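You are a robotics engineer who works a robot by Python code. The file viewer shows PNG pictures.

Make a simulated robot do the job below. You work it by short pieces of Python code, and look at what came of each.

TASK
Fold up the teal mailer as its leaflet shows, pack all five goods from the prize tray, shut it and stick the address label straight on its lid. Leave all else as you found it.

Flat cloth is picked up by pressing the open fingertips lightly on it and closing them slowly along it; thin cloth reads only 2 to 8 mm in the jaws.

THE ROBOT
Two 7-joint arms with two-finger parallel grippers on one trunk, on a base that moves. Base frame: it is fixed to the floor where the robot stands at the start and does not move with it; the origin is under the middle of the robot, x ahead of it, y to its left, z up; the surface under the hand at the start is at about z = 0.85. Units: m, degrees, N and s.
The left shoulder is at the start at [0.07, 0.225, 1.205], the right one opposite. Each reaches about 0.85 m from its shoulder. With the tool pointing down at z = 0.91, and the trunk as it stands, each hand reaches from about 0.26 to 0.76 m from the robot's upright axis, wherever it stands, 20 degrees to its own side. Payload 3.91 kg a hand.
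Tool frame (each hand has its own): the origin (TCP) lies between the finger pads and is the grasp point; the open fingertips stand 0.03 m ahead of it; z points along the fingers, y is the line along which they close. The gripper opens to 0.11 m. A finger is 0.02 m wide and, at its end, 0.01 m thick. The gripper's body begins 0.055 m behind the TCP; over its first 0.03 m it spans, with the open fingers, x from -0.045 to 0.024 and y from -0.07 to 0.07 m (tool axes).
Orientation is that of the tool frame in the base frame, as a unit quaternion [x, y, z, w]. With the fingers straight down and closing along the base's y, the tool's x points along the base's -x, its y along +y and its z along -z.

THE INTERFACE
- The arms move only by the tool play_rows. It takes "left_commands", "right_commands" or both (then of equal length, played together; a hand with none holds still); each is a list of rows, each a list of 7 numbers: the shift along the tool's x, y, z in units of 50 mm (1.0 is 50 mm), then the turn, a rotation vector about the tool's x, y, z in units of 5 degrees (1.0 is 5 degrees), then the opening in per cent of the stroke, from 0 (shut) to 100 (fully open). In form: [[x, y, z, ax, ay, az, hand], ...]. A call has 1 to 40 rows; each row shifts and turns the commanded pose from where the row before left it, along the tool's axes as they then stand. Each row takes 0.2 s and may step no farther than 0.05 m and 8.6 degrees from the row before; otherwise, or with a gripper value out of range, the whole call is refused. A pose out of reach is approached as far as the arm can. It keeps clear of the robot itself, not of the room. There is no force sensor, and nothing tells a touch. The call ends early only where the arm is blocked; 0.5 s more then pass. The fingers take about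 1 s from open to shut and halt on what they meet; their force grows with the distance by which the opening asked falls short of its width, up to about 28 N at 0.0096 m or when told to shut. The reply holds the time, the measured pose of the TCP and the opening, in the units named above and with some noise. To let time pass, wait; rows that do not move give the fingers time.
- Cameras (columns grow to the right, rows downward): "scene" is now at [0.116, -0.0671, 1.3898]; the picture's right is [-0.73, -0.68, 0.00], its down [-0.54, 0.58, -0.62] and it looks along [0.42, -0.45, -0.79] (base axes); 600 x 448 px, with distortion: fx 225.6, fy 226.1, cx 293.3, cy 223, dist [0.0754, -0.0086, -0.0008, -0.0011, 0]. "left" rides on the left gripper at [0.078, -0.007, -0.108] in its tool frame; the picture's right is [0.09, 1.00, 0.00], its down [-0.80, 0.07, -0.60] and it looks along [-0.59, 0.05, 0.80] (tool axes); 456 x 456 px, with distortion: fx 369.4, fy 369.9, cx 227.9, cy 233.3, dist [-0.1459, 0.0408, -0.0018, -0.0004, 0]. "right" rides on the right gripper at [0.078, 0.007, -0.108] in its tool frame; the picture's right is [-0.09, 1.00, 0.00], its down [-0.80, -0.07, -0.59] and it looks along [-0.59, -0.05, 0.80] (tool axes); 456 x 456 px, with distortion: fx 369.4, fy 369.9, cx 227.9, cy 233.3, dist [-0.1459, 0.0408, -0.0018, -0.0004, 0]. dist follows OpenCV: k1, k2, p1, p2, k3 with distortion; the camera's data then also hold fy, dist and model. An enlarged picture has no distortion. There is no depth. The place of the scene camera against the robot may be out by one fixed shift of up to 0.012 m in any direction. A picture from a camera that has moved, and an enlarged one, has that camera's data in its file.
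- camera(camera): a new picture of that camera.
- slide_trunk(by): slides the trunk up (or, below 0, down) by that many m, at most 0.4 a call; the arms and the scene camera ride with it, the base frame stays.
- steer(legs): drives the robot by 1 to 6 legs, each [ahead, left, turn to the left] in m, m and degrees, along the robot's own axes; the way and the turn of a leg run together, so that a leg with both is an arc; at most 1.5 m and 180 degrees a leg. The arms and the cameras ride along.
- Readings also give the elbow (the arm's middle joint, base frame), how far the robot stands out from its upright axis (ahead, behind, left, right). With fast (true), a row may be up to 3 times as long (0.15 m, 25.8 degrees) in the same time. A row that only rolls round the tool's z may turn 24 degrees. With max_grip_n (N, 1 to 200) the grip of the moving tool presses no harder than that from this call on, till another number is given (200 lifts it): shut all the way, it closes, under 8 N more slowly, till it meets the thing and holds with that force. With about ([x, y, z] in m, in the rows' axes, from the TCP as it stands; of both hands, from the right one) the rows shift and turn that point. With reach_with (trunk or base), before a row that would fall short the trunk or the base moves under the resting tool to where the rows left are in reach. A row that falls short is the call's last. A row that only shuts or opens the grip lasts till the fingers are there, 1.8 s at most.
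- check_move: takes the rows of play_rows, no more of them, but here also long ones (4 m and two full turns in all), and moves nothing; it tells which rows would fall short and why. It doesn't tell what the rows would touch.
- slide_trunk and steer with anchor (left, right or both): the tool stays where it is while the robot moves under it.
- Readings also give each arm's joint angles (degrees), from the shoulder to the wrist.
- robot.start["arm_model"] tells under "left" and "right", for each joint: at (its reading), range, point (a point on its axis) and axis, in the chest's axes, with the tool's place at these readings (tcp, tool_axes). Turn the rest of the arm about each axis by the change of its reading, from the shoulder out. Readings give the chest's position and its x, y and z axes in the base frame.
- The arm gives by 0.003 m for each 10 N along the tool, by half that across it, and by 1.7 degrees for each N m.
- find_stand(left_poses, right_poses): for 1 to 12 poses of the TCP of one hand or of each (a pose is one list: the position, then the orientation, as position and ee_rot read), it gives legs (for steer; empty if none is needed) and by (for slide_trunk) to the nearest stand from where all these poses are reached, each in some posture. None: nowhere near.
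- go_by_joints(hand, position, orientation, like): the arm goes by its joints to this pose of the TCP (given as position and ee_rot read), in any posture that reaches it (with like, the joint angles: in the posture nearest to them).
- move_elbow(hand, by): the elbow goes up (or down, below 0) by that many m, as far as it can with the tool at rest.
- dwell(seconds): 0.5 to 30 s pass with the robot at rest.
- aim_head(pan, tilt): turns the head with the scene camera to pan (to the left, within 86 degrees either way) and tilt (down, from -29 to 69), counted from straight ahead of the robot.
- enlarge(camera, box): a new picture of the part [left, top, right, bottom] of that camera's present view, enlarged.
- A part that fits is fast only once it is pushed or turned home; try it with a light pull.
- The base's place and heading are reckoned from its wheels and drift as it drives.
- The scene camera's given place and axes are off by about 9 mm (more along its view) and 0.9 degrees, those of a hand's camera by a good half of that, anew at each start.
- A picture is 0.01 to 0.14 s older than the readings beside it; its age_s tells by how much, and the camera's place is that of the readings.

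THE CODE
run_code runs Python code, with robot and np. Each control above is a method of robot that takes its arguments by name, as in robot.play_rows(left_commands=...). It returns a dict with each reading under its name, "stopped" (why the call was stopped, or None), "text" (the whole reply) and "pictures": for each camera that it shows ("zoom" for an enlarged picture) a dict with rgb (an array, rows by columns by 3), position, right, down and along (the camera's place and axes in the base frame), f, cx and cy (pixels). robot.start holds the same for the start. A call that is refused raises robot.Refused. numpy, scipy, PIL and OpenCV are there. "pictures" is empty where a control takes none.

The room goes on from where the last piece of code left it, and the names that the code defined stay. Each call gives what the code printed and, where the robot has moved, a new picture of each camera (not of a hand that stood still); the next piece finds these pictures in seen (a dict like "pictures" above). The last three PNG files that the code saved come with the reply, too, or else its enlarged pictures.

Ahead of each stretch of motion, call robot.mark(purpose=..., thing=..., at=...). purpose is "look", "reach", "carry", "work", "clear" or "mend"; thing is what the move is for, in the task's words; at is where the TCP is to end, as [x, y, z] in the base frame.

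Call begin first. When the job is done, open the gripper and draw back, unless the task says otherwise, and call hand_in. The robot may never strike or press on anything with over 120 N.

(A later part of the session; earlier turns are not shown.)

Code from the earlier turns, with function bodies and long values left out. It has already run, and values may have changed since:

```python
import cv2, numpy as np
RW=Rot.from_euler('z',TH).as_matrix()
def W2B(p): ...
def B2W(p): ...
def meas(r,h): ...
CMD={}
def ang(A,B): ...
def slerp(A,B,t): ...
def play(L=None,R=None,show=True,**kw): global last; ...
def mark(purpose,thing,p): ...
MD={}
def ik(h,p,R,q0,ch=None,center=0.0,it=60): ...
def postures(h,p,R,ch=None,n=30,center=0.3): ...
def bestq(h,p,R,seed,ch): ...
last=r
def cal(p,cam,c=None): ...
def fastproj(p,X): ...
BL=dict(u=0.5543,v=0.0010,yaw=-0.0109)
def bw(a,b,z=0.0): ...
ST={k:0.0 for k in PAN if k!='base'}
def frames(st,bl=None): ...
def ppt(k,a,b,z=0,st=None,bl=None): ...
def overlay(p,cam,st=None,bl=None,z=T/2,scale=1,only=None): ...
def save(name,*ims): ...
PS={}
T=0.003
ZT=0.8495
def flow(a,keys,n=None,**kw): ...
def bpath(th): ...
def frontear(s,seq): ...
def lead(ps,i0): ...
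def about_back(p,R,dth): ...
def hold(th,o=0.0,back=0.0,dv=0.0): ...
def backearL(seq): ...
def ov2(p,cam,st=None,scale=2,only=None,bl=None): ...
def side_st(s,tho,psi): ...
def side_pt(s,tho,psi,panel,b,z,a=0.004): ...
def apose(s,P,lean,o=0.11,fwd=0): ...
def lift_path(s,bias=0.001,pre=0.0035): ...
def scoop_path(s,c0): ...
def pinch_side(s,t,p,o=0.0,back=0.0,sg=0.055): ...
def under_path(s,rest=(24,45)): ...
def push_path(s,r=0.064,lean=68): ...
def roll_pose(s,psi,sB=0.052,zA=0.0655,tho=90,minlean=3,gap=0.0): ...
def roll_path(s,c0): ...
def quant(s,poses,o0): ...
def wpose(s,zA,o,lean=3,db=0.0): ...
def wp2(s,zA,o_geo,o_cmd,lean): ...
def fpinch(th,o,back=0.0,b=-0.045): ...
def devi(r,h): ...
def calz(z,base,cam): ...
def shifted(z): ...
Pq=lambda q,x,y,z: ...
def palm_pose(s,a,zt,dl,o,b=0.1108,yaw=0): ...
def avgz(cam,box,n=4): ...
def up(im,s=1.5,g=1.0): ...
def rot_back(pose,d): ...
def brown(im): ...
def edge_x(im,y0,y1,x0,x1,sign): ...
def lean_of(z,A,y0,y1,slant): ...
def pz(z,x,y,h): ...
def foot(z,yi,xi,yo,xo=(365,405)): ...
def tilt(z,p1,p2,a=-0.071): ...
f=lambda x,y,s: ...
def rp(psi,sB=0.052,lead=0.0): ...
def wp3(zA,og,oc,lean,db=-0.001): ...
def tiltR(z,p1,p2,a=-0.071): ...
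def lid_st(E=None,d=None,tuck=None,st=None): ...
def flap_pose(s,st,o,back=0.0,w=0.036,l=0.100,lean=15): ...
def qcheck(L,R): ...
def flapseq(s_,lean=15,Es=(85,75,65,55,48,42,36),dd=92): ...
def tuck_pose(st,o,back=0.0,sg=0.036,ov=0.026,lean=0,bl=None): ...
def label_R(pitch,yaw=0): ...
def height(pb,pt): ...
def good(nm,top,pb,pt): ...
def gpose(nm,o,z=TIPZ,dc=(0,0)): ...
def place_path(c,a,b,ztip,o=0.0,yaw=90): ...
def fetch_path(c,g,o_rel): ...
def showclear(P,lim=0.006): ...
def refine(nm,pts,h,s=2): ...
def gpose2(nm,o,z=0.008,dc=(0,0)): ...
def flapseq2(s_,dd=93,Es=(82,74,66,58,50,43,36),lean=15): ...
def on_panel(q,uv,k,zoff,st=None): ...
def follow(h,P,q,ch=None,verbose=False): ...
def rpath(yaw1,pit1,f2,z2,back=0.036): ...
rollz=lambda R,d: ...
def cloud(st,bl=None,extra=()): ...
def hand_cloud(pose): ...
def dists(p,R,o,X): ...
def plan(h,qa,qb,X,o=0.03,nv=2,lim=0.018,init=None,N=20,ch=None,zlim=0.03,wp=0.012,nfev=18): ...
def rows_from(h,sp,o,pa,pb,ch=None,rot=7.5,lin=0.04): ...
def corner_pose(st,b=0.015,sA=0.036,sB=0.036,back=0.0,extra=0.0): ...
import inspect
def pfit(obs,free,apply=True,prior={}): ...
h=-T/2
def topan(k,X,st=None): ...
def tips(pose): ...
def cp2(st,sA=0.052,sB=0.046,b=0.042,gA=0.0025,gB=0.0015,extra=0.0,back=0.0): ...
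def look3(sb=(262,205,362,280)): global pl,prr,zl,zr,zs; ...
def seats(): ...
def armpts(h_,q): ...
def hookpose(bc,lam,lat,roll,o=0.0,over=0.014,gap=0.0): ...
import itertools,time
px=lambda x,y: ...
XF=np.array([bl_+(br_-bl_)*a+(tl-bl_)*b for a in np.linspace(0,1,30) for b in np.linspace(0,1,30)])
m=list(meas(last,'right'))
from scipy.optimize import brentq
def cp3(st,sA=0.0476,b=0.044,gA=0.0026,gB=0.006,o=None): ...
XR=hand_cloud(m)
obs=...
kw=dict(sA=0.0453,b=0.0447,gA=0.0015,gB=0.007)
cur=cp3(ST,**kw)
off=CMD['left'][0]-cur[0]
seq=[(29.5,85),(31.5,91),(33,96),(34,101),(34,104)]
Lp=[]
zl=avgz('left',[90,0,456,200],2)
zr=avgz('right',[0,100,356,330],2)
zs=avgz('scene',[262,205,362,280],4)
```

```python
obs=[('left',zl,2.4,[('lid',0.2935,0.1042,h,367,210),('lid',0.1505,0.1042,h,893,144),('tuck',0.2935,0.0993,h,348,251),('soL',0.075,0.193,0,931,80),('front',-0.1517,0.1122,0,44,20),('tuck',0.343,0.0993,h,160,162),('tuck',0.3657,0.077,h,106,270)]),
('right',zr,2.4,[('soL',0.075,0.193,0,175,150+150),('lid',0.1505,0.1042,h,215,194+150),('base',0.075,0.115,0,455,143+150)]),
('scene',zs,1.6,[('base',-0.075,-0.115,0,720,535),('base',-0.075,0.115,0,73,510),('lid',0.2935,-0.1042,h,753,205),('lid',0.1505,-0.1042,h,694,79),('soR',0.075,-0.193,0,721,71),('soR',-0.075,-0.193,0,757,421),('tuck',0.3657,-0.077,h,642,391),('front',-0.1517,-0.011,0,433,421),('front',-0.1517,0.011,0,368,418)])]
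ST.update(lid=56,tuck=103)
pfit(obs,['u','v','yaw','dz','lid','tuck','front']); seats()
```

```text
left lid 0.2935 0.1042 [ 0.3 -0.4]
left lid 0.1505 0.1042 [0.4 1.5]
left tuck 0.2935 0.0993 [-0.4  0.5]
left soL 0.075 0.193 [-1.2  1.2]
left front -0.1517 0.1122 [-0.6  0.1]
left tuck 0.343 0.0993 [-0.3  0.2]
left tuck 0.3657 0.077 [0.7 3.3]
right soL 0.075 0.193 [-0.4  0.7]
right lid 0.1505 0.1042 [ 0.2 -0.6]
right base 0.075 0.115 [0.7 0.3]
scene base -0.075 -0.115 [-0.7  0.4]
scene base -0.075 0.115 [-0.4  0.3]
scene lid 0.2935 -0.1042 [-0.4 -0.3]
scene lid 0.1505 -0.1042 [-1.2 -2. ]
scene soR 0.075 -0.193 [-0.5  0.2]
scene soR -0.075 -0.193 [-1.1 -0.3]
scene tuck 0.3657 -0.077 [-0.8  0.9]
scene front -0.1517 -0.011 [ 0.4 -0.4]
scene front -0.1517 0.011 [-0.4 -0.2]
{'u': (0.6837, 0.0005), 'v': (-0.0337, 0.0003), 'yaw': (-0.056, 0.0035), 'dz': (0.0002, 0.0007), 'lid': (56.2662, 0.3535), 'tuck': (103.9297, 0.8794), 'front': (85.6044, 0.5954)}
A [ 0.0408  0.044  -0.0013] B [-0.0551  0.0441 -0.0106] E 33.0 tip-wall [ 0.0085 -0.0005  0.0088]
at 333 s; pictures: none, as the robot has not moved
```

```python
kw=dict(sA=0.0408,b=0.044,gA=0.0013)
cur=cp3(ST,gB=0.0106,**kw); off=CMD['left'][0]-cur[0]; print(off, ang(cur[1],CMD['left'][1]))
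seq=[(31,103.5,0.009),(28.5,103,0.007),(26,102,0.005),(24,100.5,0.0035),(22.5,98.5,0.003)]
Lp=[]
XW=PS['front']@frames(ST)['front'][0].T+frames(ST)['front'][1]
for i,(E,tk,g) in enumerate(seq):
    s_=lid_st(E=E,tuck=tk); P0=cp3(s_,gB=g,**kw); P=[P0[0]+off,P0[1],P0[2]]; Lp.append(P)
    w=topan('tuck',ppt('front',-0.1517,0.044,T/2),st=s_)[0]-[0.2935,0,-T/2]
    print(E,tk,np.round(P[0],4),'lean',round(np.degrees(np.arcsin(P[1][0,2])),1),'tip',np.round(ppt('tuck',0.3657,0,st=s_)-ppt('front',-0.1517,0),4),'wall edge in tuck',np.round(w,4),'A-wall',round(dists(*P0,XW)[0].min(),4),round(dists(*P,XR)[0].min(),3))
print(qcheck(Lp,None))
```

```text
[ 0.0006 -0.0008  0.0001] 0.18790253537465781
31 103.5 [0.6497 0.0119 1.002 ] lean 14.9 tip [ 0.0078 -0.0004  0.0038] wall edge in tuck [ 0.0776  0.044  -0.0034] A-wall 0.0326 0.01
28.5 103 [0.6477 0.012  0.9962] lean 15.2 tip [ 0.0071 -0.0004 -0.0023] wall edge in tuck [ 0.0714  0.044  -0.0045] A-wall 0.0264 0.012
26 102 [0.6456 0.0121 0.9905] lean 15.6 tip [ 0.006  -0.0003 -0.0083] wall edge in tuck [ 0.0651  0.044  -0.005 ] A-wall 0.0203 0.015
24 100.5 [0.6435 0.0122 0.9861] lean 16.1 tip [ 0.0046 -0.0003 -0.013 ] wall edge in tuck [ 0.0601  0.044  -0.0045] A-wall 0.0154 0.018
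22.5 98.5 [0.6409 0.0123 0.9832] lean 17.2 tip [ 0.0025 -0.0001 -0.0163] wall edge in tuck [ 0.0565  0.044  -0.0034] A-wall 0.0119 0.021
every row is in reach
at 333 s; pictures: scene
```

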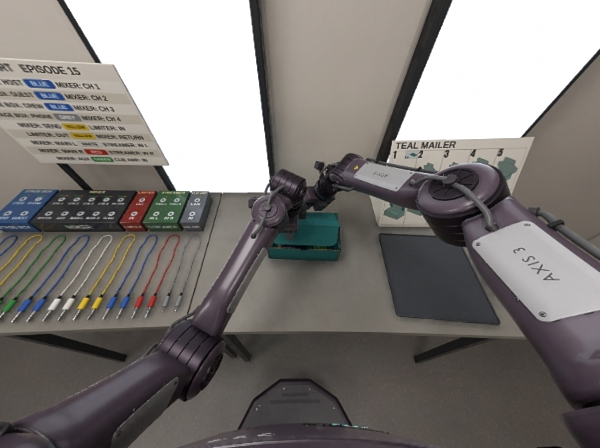

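```python
mark('work','teal mailer lid',Lp[-1][0])
r=play(L=Lp)
zl=avgz('left',[90,0,456,200],2); zs=avgz('scene',[262,205,362,280],4)
ST.update(lid_st(E=22.5,tuck=98.5))
save('c1.png',overlay(zl,'left',scale=2.4,only=['lid','tuck','front'])[:750]); save('c3.png',up(zs['rgb'],1.6,1.4))
```

```text
left p [0.6396 0.0122 0.9829] d_mm [-1.4 -0.2 -0.3] drot [0.2 0.5 0.2] open 0.0707 q [23.0, -4.1, -28.9, 85.1, -2.6, -92.0, -61.5]
right p [ 0.7672 -0.0377  0.9452] d_mm [ 2.3 -0.1 -0.7] drot [-0.   0.1 -0.2] open 0.0000 q [82.2, 4.3, -130.5, 35.4, -22.1, 37.0, -49.1]
t 334.9 stopped None chest [ 0.0821 -0.002   1.3494]
at 335 s; pictures: scene, left, c1.png, c3.png
```

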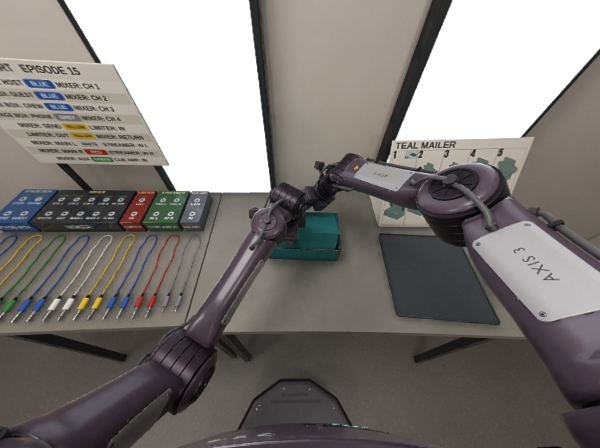

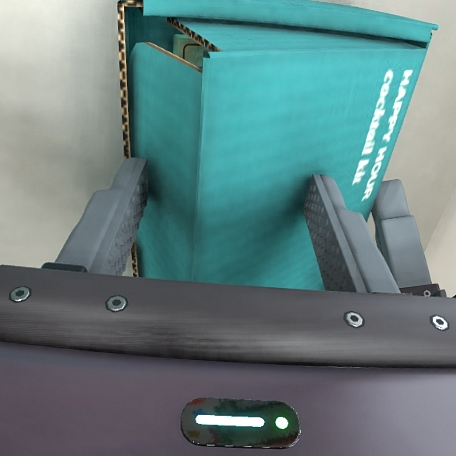

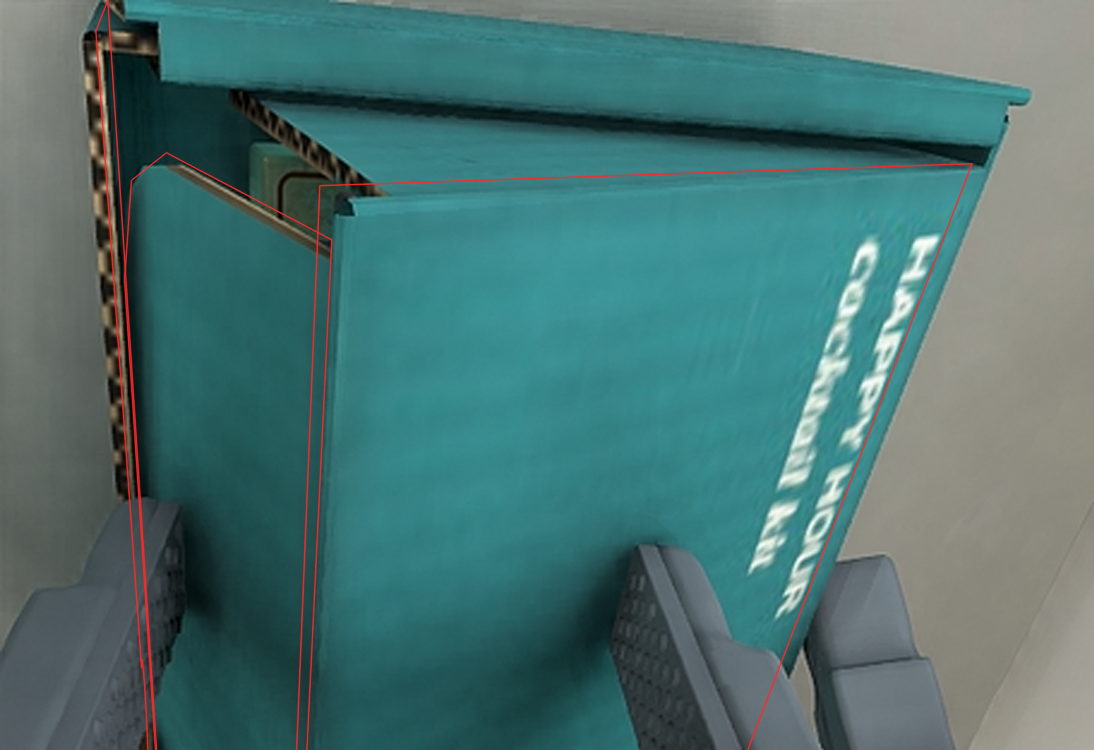

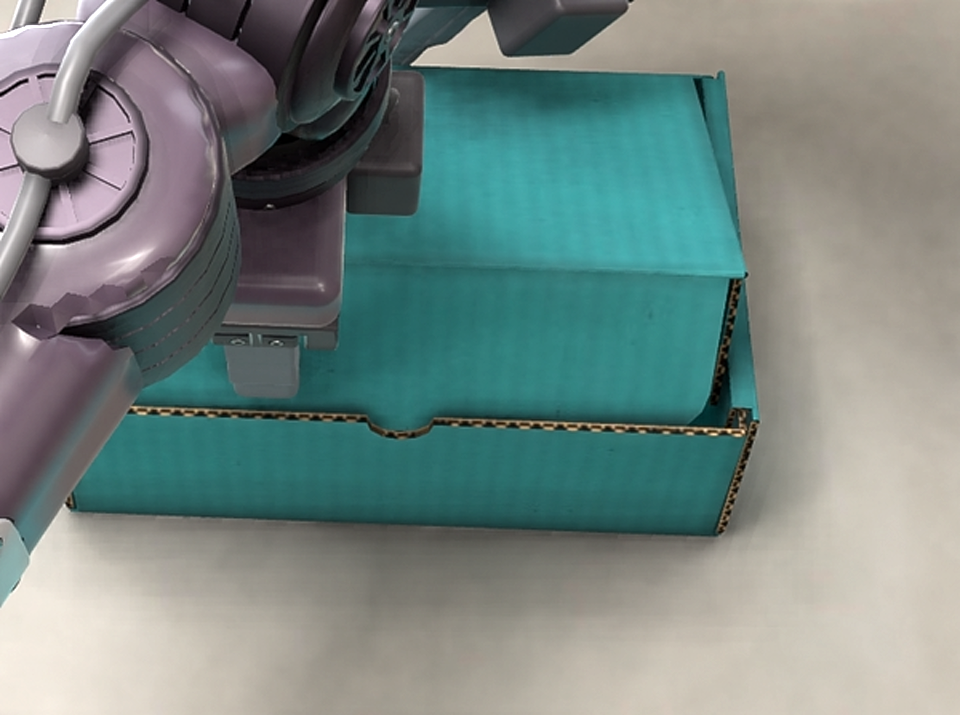

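```python
p0=robot.start['pictures']['scene']; save('c1.png',up(p0['rgb'],1.8))
print(B2W(p0['position']), last['head pan, tilt'])
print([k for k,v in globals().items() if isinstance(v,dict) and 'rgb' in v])
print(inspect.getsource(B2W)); print(RW)
```

```text
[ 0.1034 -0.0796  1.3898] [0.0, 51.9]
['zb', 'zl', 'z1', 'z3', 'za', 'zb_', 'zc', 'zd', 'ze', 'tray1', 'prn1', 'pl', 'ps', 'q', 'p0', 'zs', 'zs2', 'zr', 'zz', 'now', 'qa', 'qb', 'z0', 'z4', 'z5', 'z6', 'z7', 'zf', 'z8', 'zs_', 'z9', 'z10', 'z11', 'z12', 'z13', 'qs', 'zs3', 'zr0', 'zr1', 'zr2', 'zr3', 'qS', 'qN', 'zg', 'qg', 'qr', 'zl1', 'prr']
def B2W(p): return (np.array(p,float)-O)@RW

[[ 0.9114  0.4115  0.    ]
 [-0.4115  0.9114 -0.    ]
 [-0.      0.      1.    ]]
at 335 s; pictures: c1.png
```

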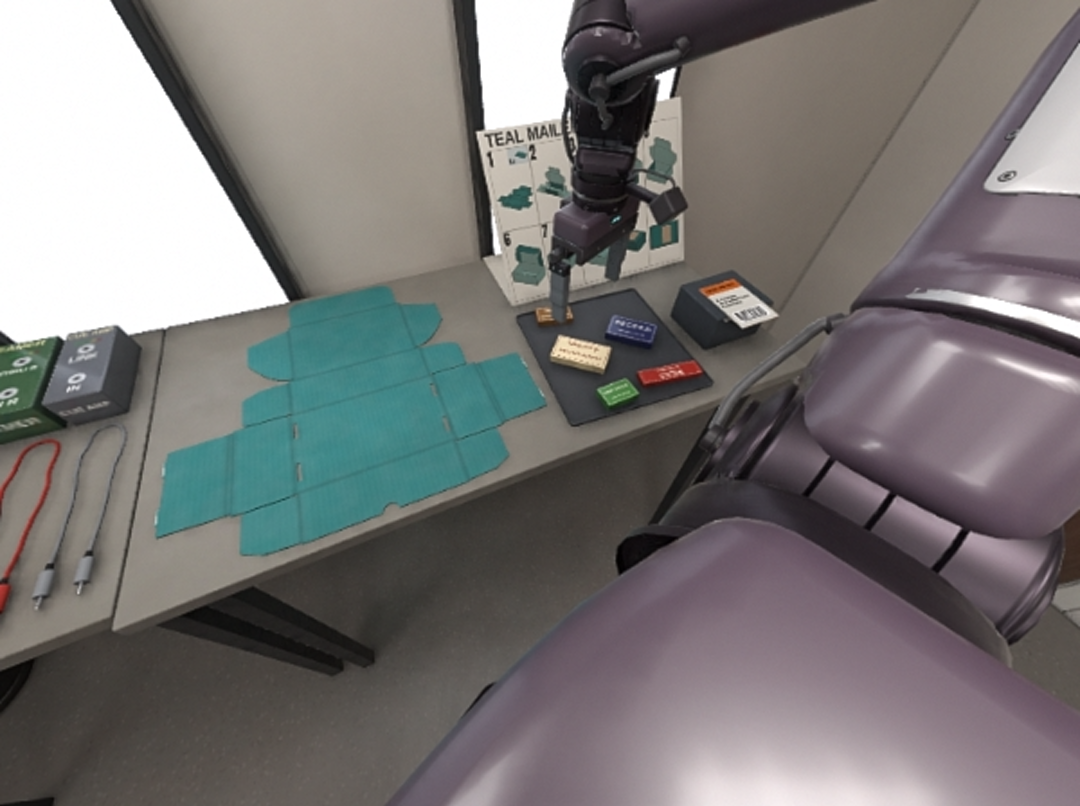

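```python
ch=B2W(last['chest position']); qR=np.array(last['right_joint angles']); print(MD['right']['rng'].T)
for flip in (0,180):
    Rg=rollz(label_R(2),flip); print('flip',flip,np.round(Rg,2).tolist(),ang(Rg,CMD['right'][1]))
    for pp in ([0.437,-0.655,ZT+0.076],[0.385,-0.655,ZT+0.08]):
        print(pp); postures('right',np.array(pp),Rg,ch,n=14)
    for pit in (10,16):
        Rp_=rollz(label_R(pit,-3.2),flip); print('place',pit); postures('right',bw(-0.039,-0.02,0.10)-Rp_[:,2]*0.03,Rp_,ch,n=14)
```

```text
[[ -66.  -23. -147.    2.  -84. -115. -172.]
 [ 170.  147.  147.  144.   84.  115.  172.]]
flip 0 [[-0.0, -0.03, 1.0], [-1.0, 0.0, 0.0], [-0.0, -1.0, -0.03]] 109.77689725224054
[0.437, -0.655, 0.9255]
   right [-21.  38.  36.  48. -39.  51. -76.] margin 45 elbow [ 0.08 -0.42  1.13]
   right [-25.  50.  -7.  47.  40.  51. -11.] margin 41 elbow [ 0.09 -0.45  1.16]
   right [-28.  46.   8.  53.  20.  54. -28.] margin 38 elbow [ 0.07 -0.45  1.16]
   right [ 162.  142. -141.   45.  -47.   49.  -83.] margin 5 elbow [ 0.09 -0.42  1.13]
[0.385, -0.655, 0.9295]
   right [-29.  36.  41.  51. -42.  54. -77.] margin 37 elbow [ 0.05 -0.42  1.14]
place 10
   right [  3.   8. -53.  85.  53. -11. -78.] margin 31 elbow [ 0.18 -0.25  1.05]
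place 16
   right [  5.  10. -54.  89.  53. -21. -79.] margin 31 elbow [ 0.19 -0.26  1.05]
   right [  82.    6. -137.   92.  -33.  -83.   81.] margin 10 elbow [ 0.44 -0.24  1.3 ]
flip 180 [[0.0, 0.03, 1.0], [1.0, -0.0, 0.0], [0.0, 1.0, -0.03]] 117.46452993541
[0.437, -0.655, 0.9255]
   right [-17.  38.  40.  43. -49.  49.  95.] margin 35 elbow [ 0.1  -0.42  1.13]
   right [  44.   36.  137.   45.   45. -103.  -81.] margin 10 elbow [ 0.3  -0.41  1.17]
[0.385, -0.655, 0.9295]
place 10
   right [ -1.   4. -46.  86.  48.  -7.  97.] margin 27 elbow [ 0.16 -0.24  1.05]
place 16
   right [  0.   6. -47.  90.  49. -17.  96.] margin 29 elbow [ 0.16 -0.24  1.05]
at 335 s; pictures: none, as the robot has not moved
```

```python
XD=np.array([[u_,v_,ZT+z_] for u_ in np.arange(0.45,0.60,0.012) for v_ in np.arange(-0.715,-0.59,0.012) for z_ in (0.04,0.077)])
XLn=hand_cloud(list(meas(last,'left')))
Xall=np.vstack([cloud(ST)[::2],XF[::3],XD,XLn[::3],armpts('left',np.array(last['left_joint angles']))])
c0=CMD['right']
up1=[c0[0]+np.array([0.008,0,0])-c0[1][:,2]*0.04,c0[1],0.0]
qa=ik('right',up1[0],up1[1],qR,ch)[0]
W1=[np.array([0.375,-0.655,ZT+0.135]),label_R(10),0.03]
qb,mg=bestq('right',W1[0],W1[1],np.array([-30,55,-10,52,38,50,-10.]),ch); print(qa,qb,mg)
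t0=time.time(); sp,c=plan('right',qa,qb,Xall,o=0.03,lim=0.035,zlim=0.07); print(c,time.time()-t0)
Rrows=rows_from('right',sp,0.0,up1,W1)
for P in Rrows: print(np.round(P[0],3),np.round(P[1][:,2],2),round(dists(*P,Xall)[0].min(),3))
```

```text
[  86.9709    8.7439 -129.7227   41.9814  -23.8547   37.2528  -49.7296] [-56.4395  72.8306 -17.1901  64.0356  69.8426  23.0638  12.8482] 9.5604813413376
125.94940144554714 27.07072401046753
[ 0.755 -0.096  0.986] [ 0.12  0.47 -0.87] 0.023
[ 0.739 -0.129  0.995] [ 0.07  0.47 -0.88] 0.026
[ 0.717 -0.158  1.007] [ 0.01  0.5  -0.87] 0.032
[ 0.688 -0.184  1.021] [-0.06  0.57 -0.82] 0.046
[ 0.665 -0.2    1.03 ] [-0.09  0.65 -0.75] 0.058
[ 0.645 -0.213  1.032] [-0.08  0.74 -0.67] 0.065
[ 0.632 -0.225  1.026] [-0.03  0.82 -0.57] 0.07
[ 0.623 -0.238  1.015] [ 0.04  0.87 -0.49] 0.077
[ 0.616 -0.253  1.003] [ 0.13  0.9  -0.41] 0.089
[ 0.608 -0.274  0.992] [ 0.24  0.91 -0.35] 0.108
[ 0.599 -0.299  0.983] [ 0.34  0.89 -0.29] 0.102
[ 0.584 -0.33   0.978] [ 0.45  0.86 -0.24] 0.077
[ 0.564 -0.364  0.979] [ 0.54  0.82 -0.2 ] 0.059
[ 0.542 -0.394  0.984] [ 0.61  0.77 -0.17] 0.061
[ 0.517 -0.422  0.994] [ 0.68  0.72 -0.14] 0.063
[ 0.493 -0.451  0.999] [ 0.74  0.66 -0.13] 0.046
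[ 0.479 -0.476  0.999] [ 0.79  0.59 -0.13] 0.041
[ 0.464 -0.504  0.997] [ 0.85  0.51 -0.14] 0.033
[ 0.45  -0.533  0.993] [ 0.89  0.42 -0.15] 0.043
[ 0.434 -0.564  0.989] [ 0.93  0.32 -0.16] 0.051
[ 0.418 -0.593  0.986] [ 0.96  0.22 -0.17] 0.045
[ 0.399 -0.622  0.984] [ 0.98  0.12 -0.17] 0.048
[ 0.375 -0.655  0.984] [ 0.98 -0.   -0.17] 0.064
at 335 s; pictures: none, as the robot has not moved
```

```python
PG=[np.array([0.397,-0.655,ZT+0.0765]),label_R(2),0.03]
def sl(t): return slerp(up1[1],PG[1],t)
keys=[up1,[np.array([0.68,-0.20,1.02]),sl(0.2),0.0],[np.array([0.55,-0.38,1.02]),sl(0.5),0.0],[np.array([0.43,-0.53,0.995]),sl(0.8),0.03],[np.array([0.395,-0.625,0.948]),sl(0.96),0.03],PG]
Rp=flow(c0,keys)
mg,qe=follow('right',Rp,qR); print(mg,np.round(qe))
print([round(dists(*P,Xall)[0].min(),3) for P in Rp]); print(len(Rp)); print(qcheck(None,Rp))
# left: open with finger B staying put, then press
pL,RL,oL=CMD['left']; mL=meas(last,'left'); Bm=mL[0]+mL[1]@[0,oL/2,0.03]; Bl=topan('lid',Bm)[0]; print(Bl-[0.2935,0,-T/2])
o2=0.096; shf=-RL[:,1]*(o2-oL)/2
Lp=[[pL+shf*0.15,RL,o2],[pL+shf*0.7,RL,o2],[pL+shf,RL,o2]]
for E in (20,16,11.5,7,3,0,-2,-2.5):
    s_=lid_st(E=E,tuck=90); Bn=ppt('lid',Bl[0],Bl[1],-T/2-0.001,st=s_); Lp.append([pL+shf+(Bn-Bm),RL,o2])
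XW2=np.vstack([PS[k]@frames(ST)[k][0].T+frames(ST)[k][1] for k in('front','soL','stL')])
print([round(dists(*P,XW2)[0].min(),4) for P in Lp], np.round(Lp[-1][0],4))
LL=Lp+[Lp[-1]]*(len(Rp)+2-len(Lp)); RRp=[c0,c0]+Rp
print(qcheck(LL,RRp))
```

```text
[29 33 35 35 36 39 43 49 48 44 42 41 41 43 34 22 13  6  3  5 13 22 29] [-27.  50. -13.  44.  55.  50.   1.]
[np.float64(0.013), np.float64(0.026), np.float64(0.034), np.float64(0.038), np.float64(0.039), np.float64(0.043), np.float64(0.055), np.float64(0.077), np.float64(0.105), np.float64(0.135), np.float64(0.168), np.float64(0.154), np.float64(0.128), np.float64(0.104), np.float64(0.084), np.float64(0.068), np.float64(0.066), np.float64(0.059), np.float64(0.039), np.float64(0.025), np.float64(0.025), np.float64(0.025), np.float64(0.026)]
23
every row is in reach
[-0.0583  0.0435 -0.0026]
[np.float64(0.0116), np.float64(0.0141), np.float64(0.0166), np.float64(0.0171), np.float64(0.0191), np.float64(0.0213), np.float64(0.0231), np.float64(0.0245), np.float64(0.0248), np.float64(0.0253), np.float64(0.0254)] [0.6209 0.0135 0.9421]
every row is in reach
at 335 s; pictures: scene
```

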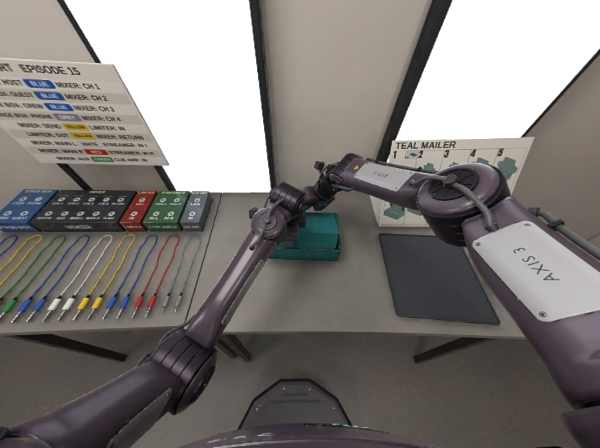

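```python
print(qcheck(Lp,None))
mark('work','teal mailer lid',Lp[-1][0])
r=play(L=Lp)
zl=avgz('left',[90,0,456,200],2); zs=avgz('scene',[262,205,362,280],4); zr=avgz('right',[0,100,356,330],2)
ST.update(lid_st(E=0,tuck=89))
save('c1.png',up(zl['rgb'],2.4)[:750]); save('c2.png',up(zr['rgb'],2.4,1.2)[150:950]); save('c3.png',up(zs['rgb'],1.6,1.4))
```

```text
every row is in reach
left p [0.6204 0.0142 0.9451] d_mm [-0.4  0.7  3. ] drot [-0.2 -0.5  0.3] open 0.0962 q [18.4, -1.2, -31.5, 86.0, -2.1, -86.4, -59.3]
right p [ 0.7646 -0.0375  0.9455] d_mm [-0.3  0.2 -0.4] drot [-0.1  0.1 -0.1] open 0.0000 q [82.1, 4.2, -130.5, 35.3, -22.1, 37.1, -49.1]
t 337.3 stopped None chest [ 0.0815 -0.0014  1.3495]
at 337 s; pictures: scene, left, c1.png, c2.png, c3.png
```

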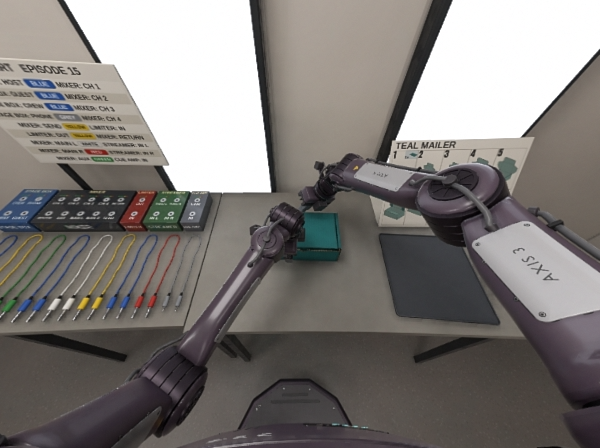

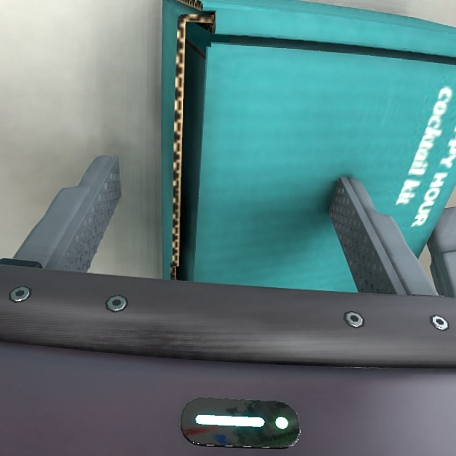

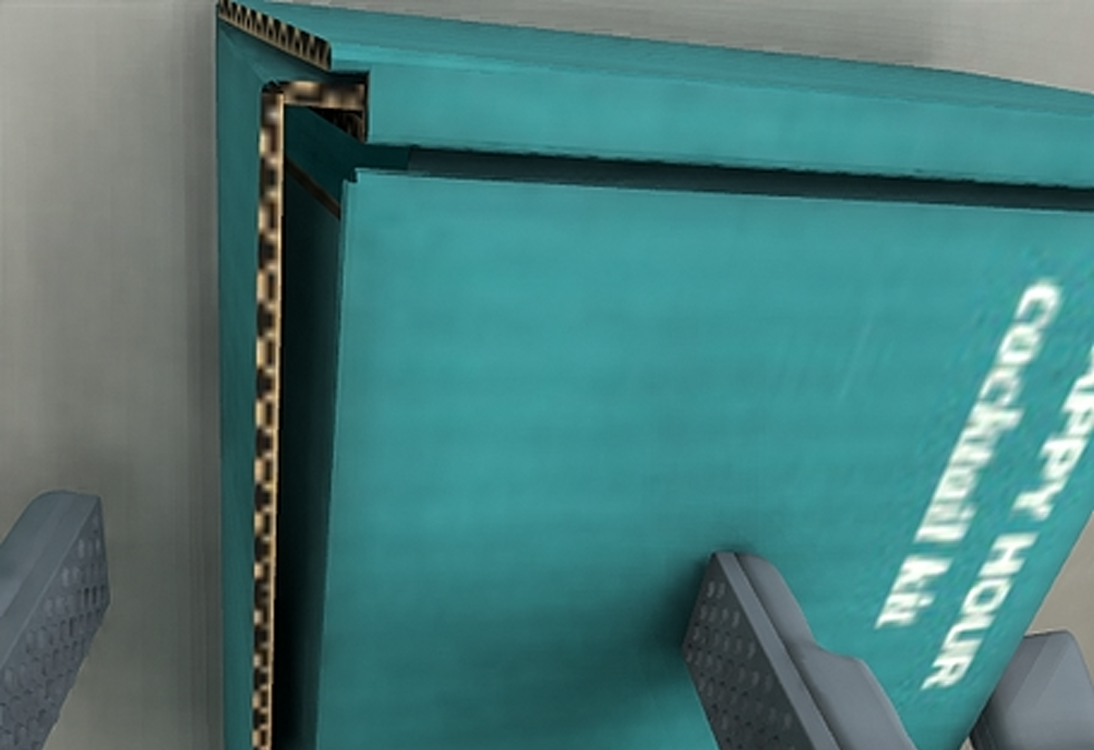

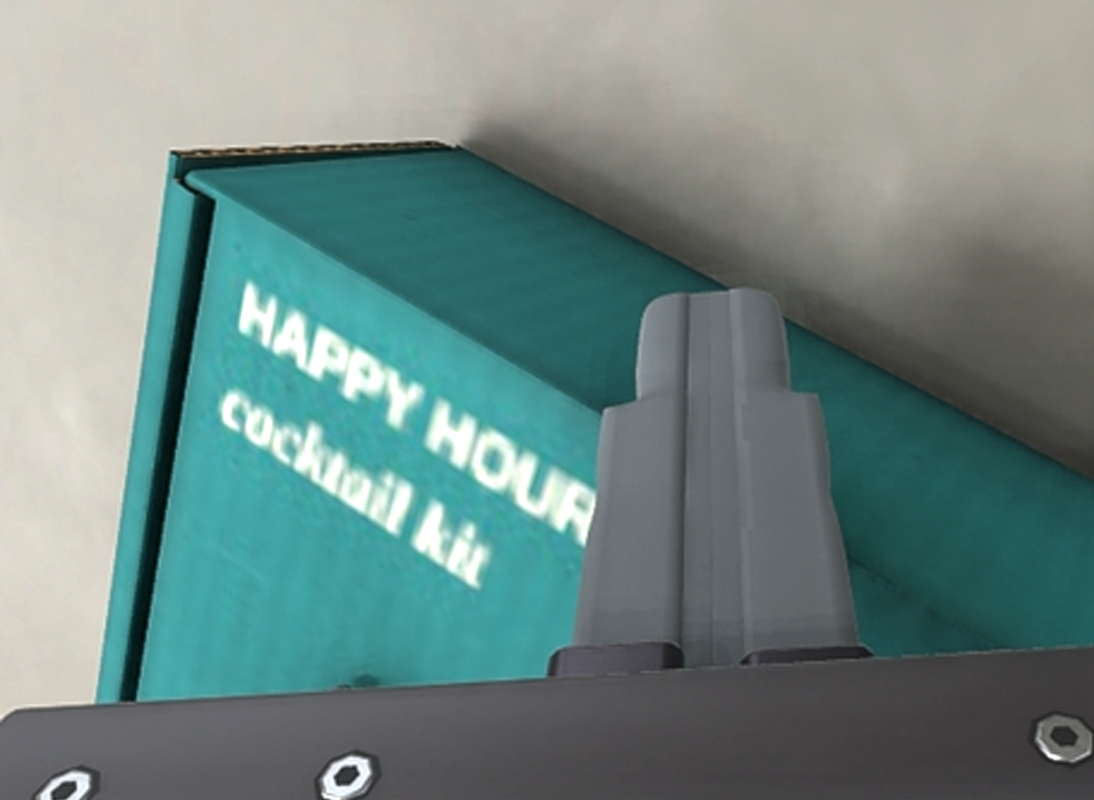

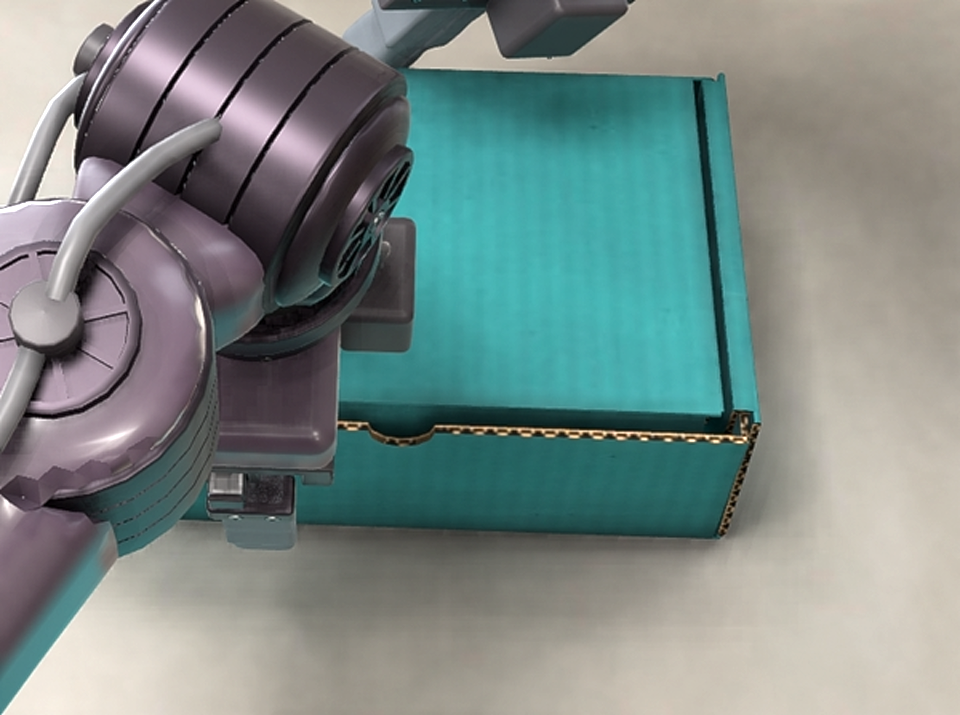

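```python
obs=[('left',zl,2.4,[('lid',0.2935,0.1042,h,356,170),('front',-0.1517,0.1122,0,272,92),('stL',-0.071,0.193,h,370,72),('stL',-0.071,0.1995,h,368,135),('base',-0.075,0.115,0,222,10)]),
('right',zr,2.4,[('soL',0.075,0.193,0,174,153+150),('lid',0.1505,0.1042,h,216,198+150),('base',0.075,0.115,0,455,146+150)]),
('scene',zs,1.6,[('base',-0.075,-0.115,0,720,538),('lid',0.2935,-0.1042,h,722,414),('lid',0.1505,-0.1042,h,693,81),('soR',0.075,-0.193,0,721,73),('soR',-0.075,-0.193,0,757,424),('front',-0.1517,-0.011,0,434,428),('front',-0.1517,0.011,0,368,425)])]
pfit(obs,['u','v','yaw','lid','front']); seats()
keys=[up1,[np.array([0.68,-0.20,1.02]),sl(0.2),0.0],[np.array([0.56,-0.38,1.0]),sl(0.5),0.0],[np.array([0.44,-0.53,0.955]),sl(0.76),0.03],[np.array([0.40,-0.615,0.935]),sl(0.92),0.03],PG]
Rp=flow(c0,keys)
mg,qe=follow('right',Rp,qR,verbose=True)
print([round(float(dists(*P,Xall)[0].min()),3) for P in Rp]); print([round(float(dists(*P,Xall)[1].min()),3) for P in Rp]); print([round(float(P[0][0]),3) for P in Rp])
```

```text
left lid 0.2935 0.1042 [-0.1  0.6]
left front -0.1517 0.1122 [-0.5 -0.2]
left stL -0.071 0.193 [-0.2 -0.4]
left stL -0.071 0.1995 [-0.3  0.4]
left base -0.075 0.115 [-1.6 -0.3]
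right soL 0.075 0.193 [0.5 0.3]
right lid 0.1505 0.1042 [ 0.4 -0.3]
right base 0.075 0.115 [ 1.6 -0.4]
scene base -0.075 -0.115 [-0.4  0.2]
scene lid 0.2935 -0.1042 [-0.9 -0. ]
scene lid 0.1505 -0.1042 [ 0.  -1.5]
scene soR 0.075 -0.193 [0.3 0.3]
scene soR -0.075 -0.193 [-0.7 -0.4]
scene front -0.1517 -0.011 [ 0.4 -0.3]
scene front -0.1517 0.011 [-0.1 -0.2]
{'u': (0.6828, 0.0004), 'v': (-0.0339, 0.0003), 'yaw': (-0.0589, 0.0028), 'lid': (90.6335, 0.7509), 'front': (84.1732, 0.5712)}
A [ 0.0228  0.0438 -0.03  ] B [-0.0604  0.0447 -0.0035] E -1.3 tip-wall [ 0.0114 -0.0007 -0.0763]
[  80.    6. -114.   32.  -40.   33.  -68.] 29
[  80.   10. -104.   35.  -47.   27.  -75.] 33
[ 78.  19. -94.  45. -50.  19. -77.] 34
[ 75.  29. -87.  57. -49.  14. -75.] 35
[ 71.  38. -82.  68. -48.  11. -73.] 36
[ 66.  47. -78.  78. -45.   9. -71.] 39
[ 60.  56. -74.  85. -41.   9. -70.] 43
[ 54.  63. -70.  90. -35.  10. -68.] 49
[ 46.  70. -67.  95. -27.  13. -65.] 49
[ 38.  76. -65.  98. -17.  15. -62.] 46
[ 30.  82. -64.  99.  -6.  19. -58.] 45
[ 22.  86. -64.  99.   7.  21. -53.] 45
[ 16.  89. -66.  98.  20.  24. -46.] 46
[ 10.  90. -68.  95.  33.  25. -40.] 49
[  4.  89. -70.  91.  45.  26. -33.] 39
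[ -1.  87. -71.  86.  56.  26. -26.] 28
[ -8.  83. -69.  79.  64.  25. -19.] 20
[-16.  79. -62.  71.  70.  26. -12.] 14
[-25.  73. -49.  64.  71.  29.  -5.] 13
[-32.  65. -34.  58.  68.  36.  -2.] 16
[-33.  58. -23.  54.  62.  43.  -2.] 22
[-31.  53. -15.  49.  57.  48.  -2.] 27
[-28.  50. -11.  45.  52.  51.  -2.] 32
[0.013, 0.026, 0.034, 0.038, 0.039, 0.042, 0.055, 0.076, 0.103, 0.134, 0.166, 0.144, 0.114, 0.086, 0.063, 0.049, 0.047, 0.045, 0.027, 0.012, 0.021, 0.026, 0.026]
[0.087, 0.102, 0.113, 0.123, 0.131, 0.137, 0.14, 0.139, 0.138, 0.134, 0.124, 0.113, 0.103, 0.091, 0.078, 0.065, 0.053, 0.043, 0.033, 0.025, 0.018, 0.013, 0.008]
[0.766, 0.766, 0.759, 0.744, 0.724, 0.701, 0.68, 0.66, 0.639, 0.618, 0.596, 0.574, 0.551, 0.527, 0.502, 0.479, 0.457, 0.439, 0.422, 0.408, 0.4, 0.398, 0.397]
at 337 s; pictures: none, as the robot has not moved
```

```python
PG=[np.array([0.395,-0.655,ZT+0.0765]),label_R(2),0.03]
keys=[up1,[np.array([0.68,-0.20,1.02]),sl(0.2),0.0],[np.array([0.56,-0.38,1.0]),sl(0.5),0.0],[np.array([0.44,-0.52,0.955]),sl(0.75),0.03],[np.array([0.392,-0.612,0.935]),sl(0.91),0.03],PG]
Rp=flow(c0,keys)
cl=CMD['left']
HV=[np.array([0.665,0.0,1.025]),cl[1],cl[2]]
Lp=flow(cl,[[cl[0]+[0,0,0.03],cl[1],cl[2]],[np.array([0.635,0.01,1.01]),cl[1],cl[2]],HV],n=11)
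LL=Lp+[Lp[-1]]*(len(Rp)-len(Lp))
print([round(float(dists(*a,hand_cloud(b))[0].min()),3) for a,b in zip(LL,Rp)][:12])
print([round(float(dists(*P,Xall)[0].min()),3) for P in Rp]); print(follow('left',Lp,np.array(last['left_joint angles']))[0])
t=qcheck(LL,Rp); print(t)
if t.startswith('every'):
    mark('reach','address label',PG[0])
    r=play(L=LL,R=Rp)
```

```text
[0.04, 0.048, 0.056, 0.069, 0.083, 0.11, 0.142, 0.172, 0.204, 0.236, 0.27, 0.303]
[0.013, 0.026, 0.034, 0.038, 0.039, 0.043, 0.056, 0.078, 0.106, 0.137, 0.17, 0.14, 0.111, 0.083, 0.063, 0.051, 0.054, 0.046, 0.028, 0.024, 0.029, 0.031, 0.028]
[21 21 21 20 20 19 18 18 17 16 15]
every row is in reach
left p [0.6634 0.0001 1.025 ] d_mm [-1.6  0.1  0. ] drot [-0.  -0.1  0.1] open 0.0958 q [29.3, -7.7, -26.4, 81.8, -4.1, -95.4, -61.6]
right p [ 0.3947 -0.6537  0.9265] d_mm [-0.3  1.3  0.5] drot [-0.1  0.2 -0. ] open 0.0300 q [-17.0, 54.3, -42.5, 32.6, 77.4, 34.0, 21.3]
t 343.4 stopped None chest [ 0.0794 -0.0058  1.3465]
at 343 s; pictures: scene, right, left
```

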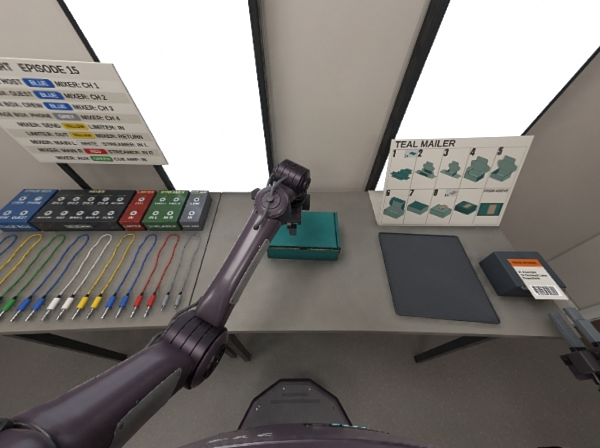

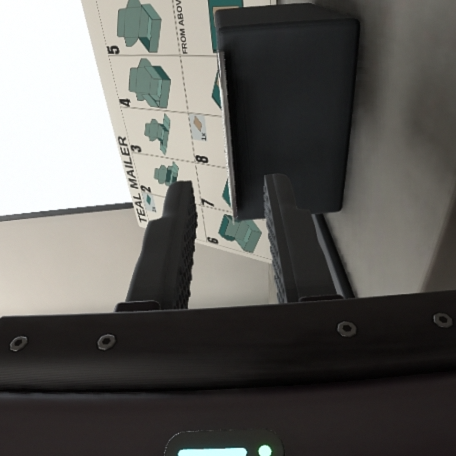

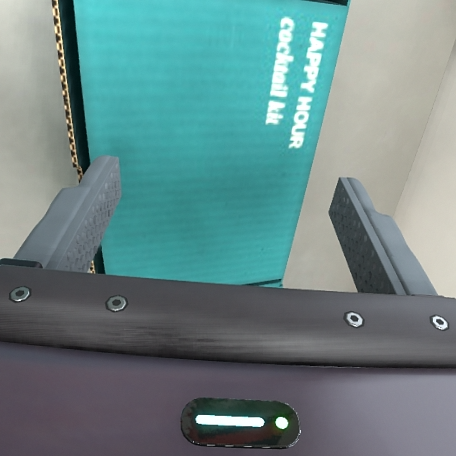

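```python
zs=avgz('scene',[470,240,600,340],3); zr=avgz('right',[130,20,340,230],3); zb=avgz('scene',[255,195,355,270],3)
LC=np.array([[0.451,-0.6165],[0.450,-0.692],[0.563,-0.694],[0.565,-0.618]]); LC=np.c_[LC,np.full(4,ZT+0.075)]
def drawpoly(p,cam,X,s=1.5,g=1.0,col=(255,40,40),im=None):
    q=cal(p,cam); im=up(p['rgb'],s,g).copy() if im is None else im; X=np.vstack([X,X[:1]])
    for i in range(len(X)-1):
        uv,d=fastproj(q,W2B(np.linspace(X[i],X[i+1],8))); cv2.polylines(im,[np.round(((uv+0.5)*s-0.5)*16).astype(np.int32)],False,col,1,cv2.LINE_AA,4)
    return im
save('c1.png',drawpoly(zs,'scene',LC,1.8,1.2)); save('c2.png',up(zr['rgb'],1.6,1.8),drawpoly(zr,'right',LC,1.6,1.8)); save('c3.png',up(zb['rgb'],1.6,1.4))
```

```text
at 343 s; pictures: c1.png, c2.png, c3.png
```

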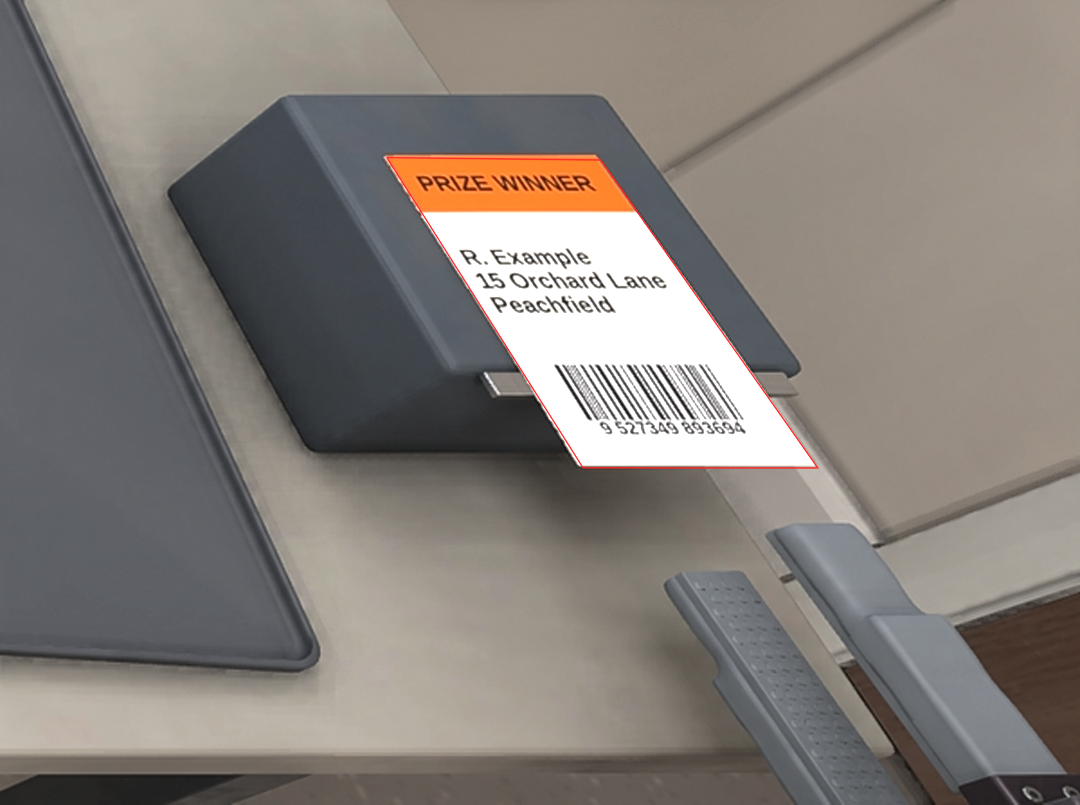

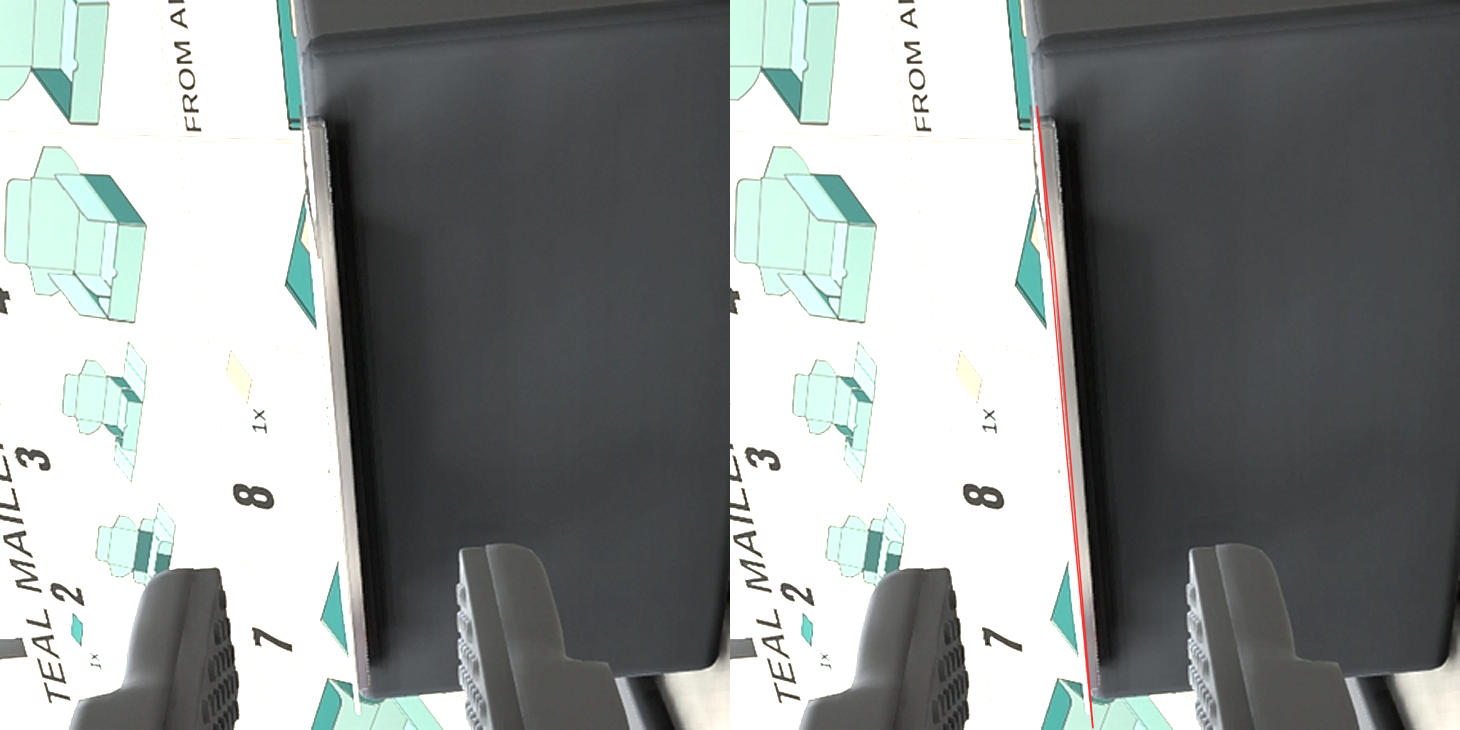

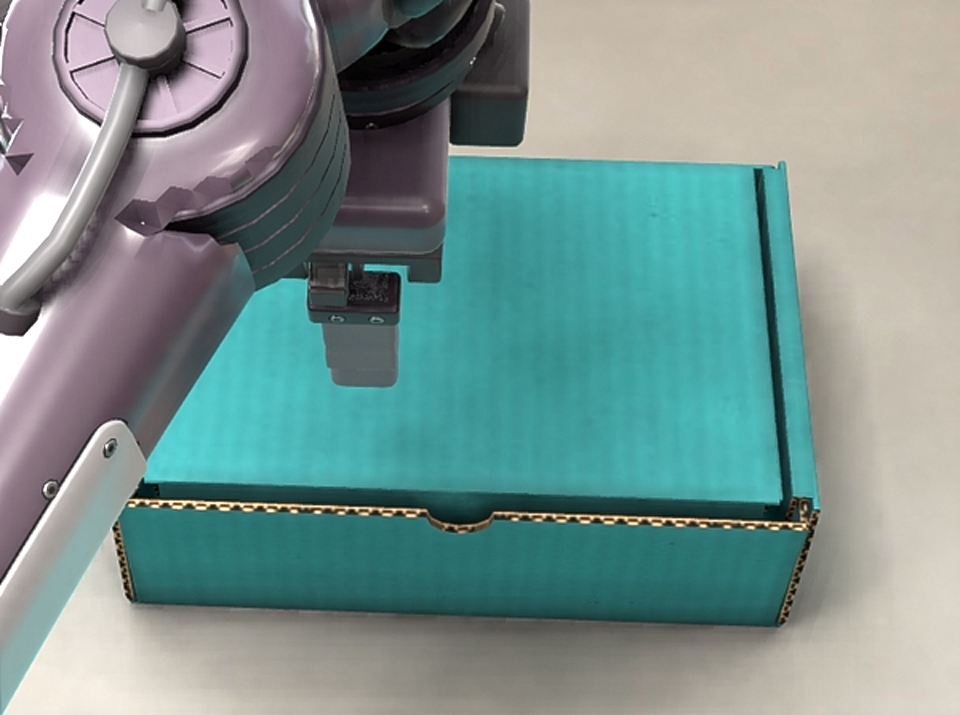

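```python
c0=CMD['right']
G=[np.array([0.4385,-0.6555,ZT+0.076]),label_R(1.5,-0.4),0.014]
Rp=[[c0[0]*0.6+G[0]*0.4,G[1],0.022],[c0[0]*0.15+G[0]*0.85,G[1],0.014],G,[G[0],G[1],0.0]]
print(qcheck(None,Rp))
mark('reach','address label',G[0])
r=play(R=Rp)
zs=avgz('scene',[470,240,600,340],3); zr=avgz('right',[130,20,340,230],3)
save('c1.png',drawpoly(zs,'scene',LC,1.4,1.2),up(zr['rgb'],1.37,1.3))
```

```text
every row is in reach
left p [0.6632 0.0006 1.0251] d_mm [-1.8  0.6  0.1] drot [-0.  -0.1  0.1] open 0.0958 q [29.2, -7.6, -26.4, 81.7, -4.1, -95.1, -61.6]
right p [ 0.4373 -0.6532  0.9279] d_mm [-1.2  2.3  2.4] drot [ 0.1  0.1 -0.1] open 0.0005 q [-11.9, 53.8, -39.9, 33.9, 69.3, 36.8, 15.4]
t 345.0 stopped None chest [ 0.0788 -0.0038  1.349 ]
at 345 s; pictures: scene, right, c1.png
```

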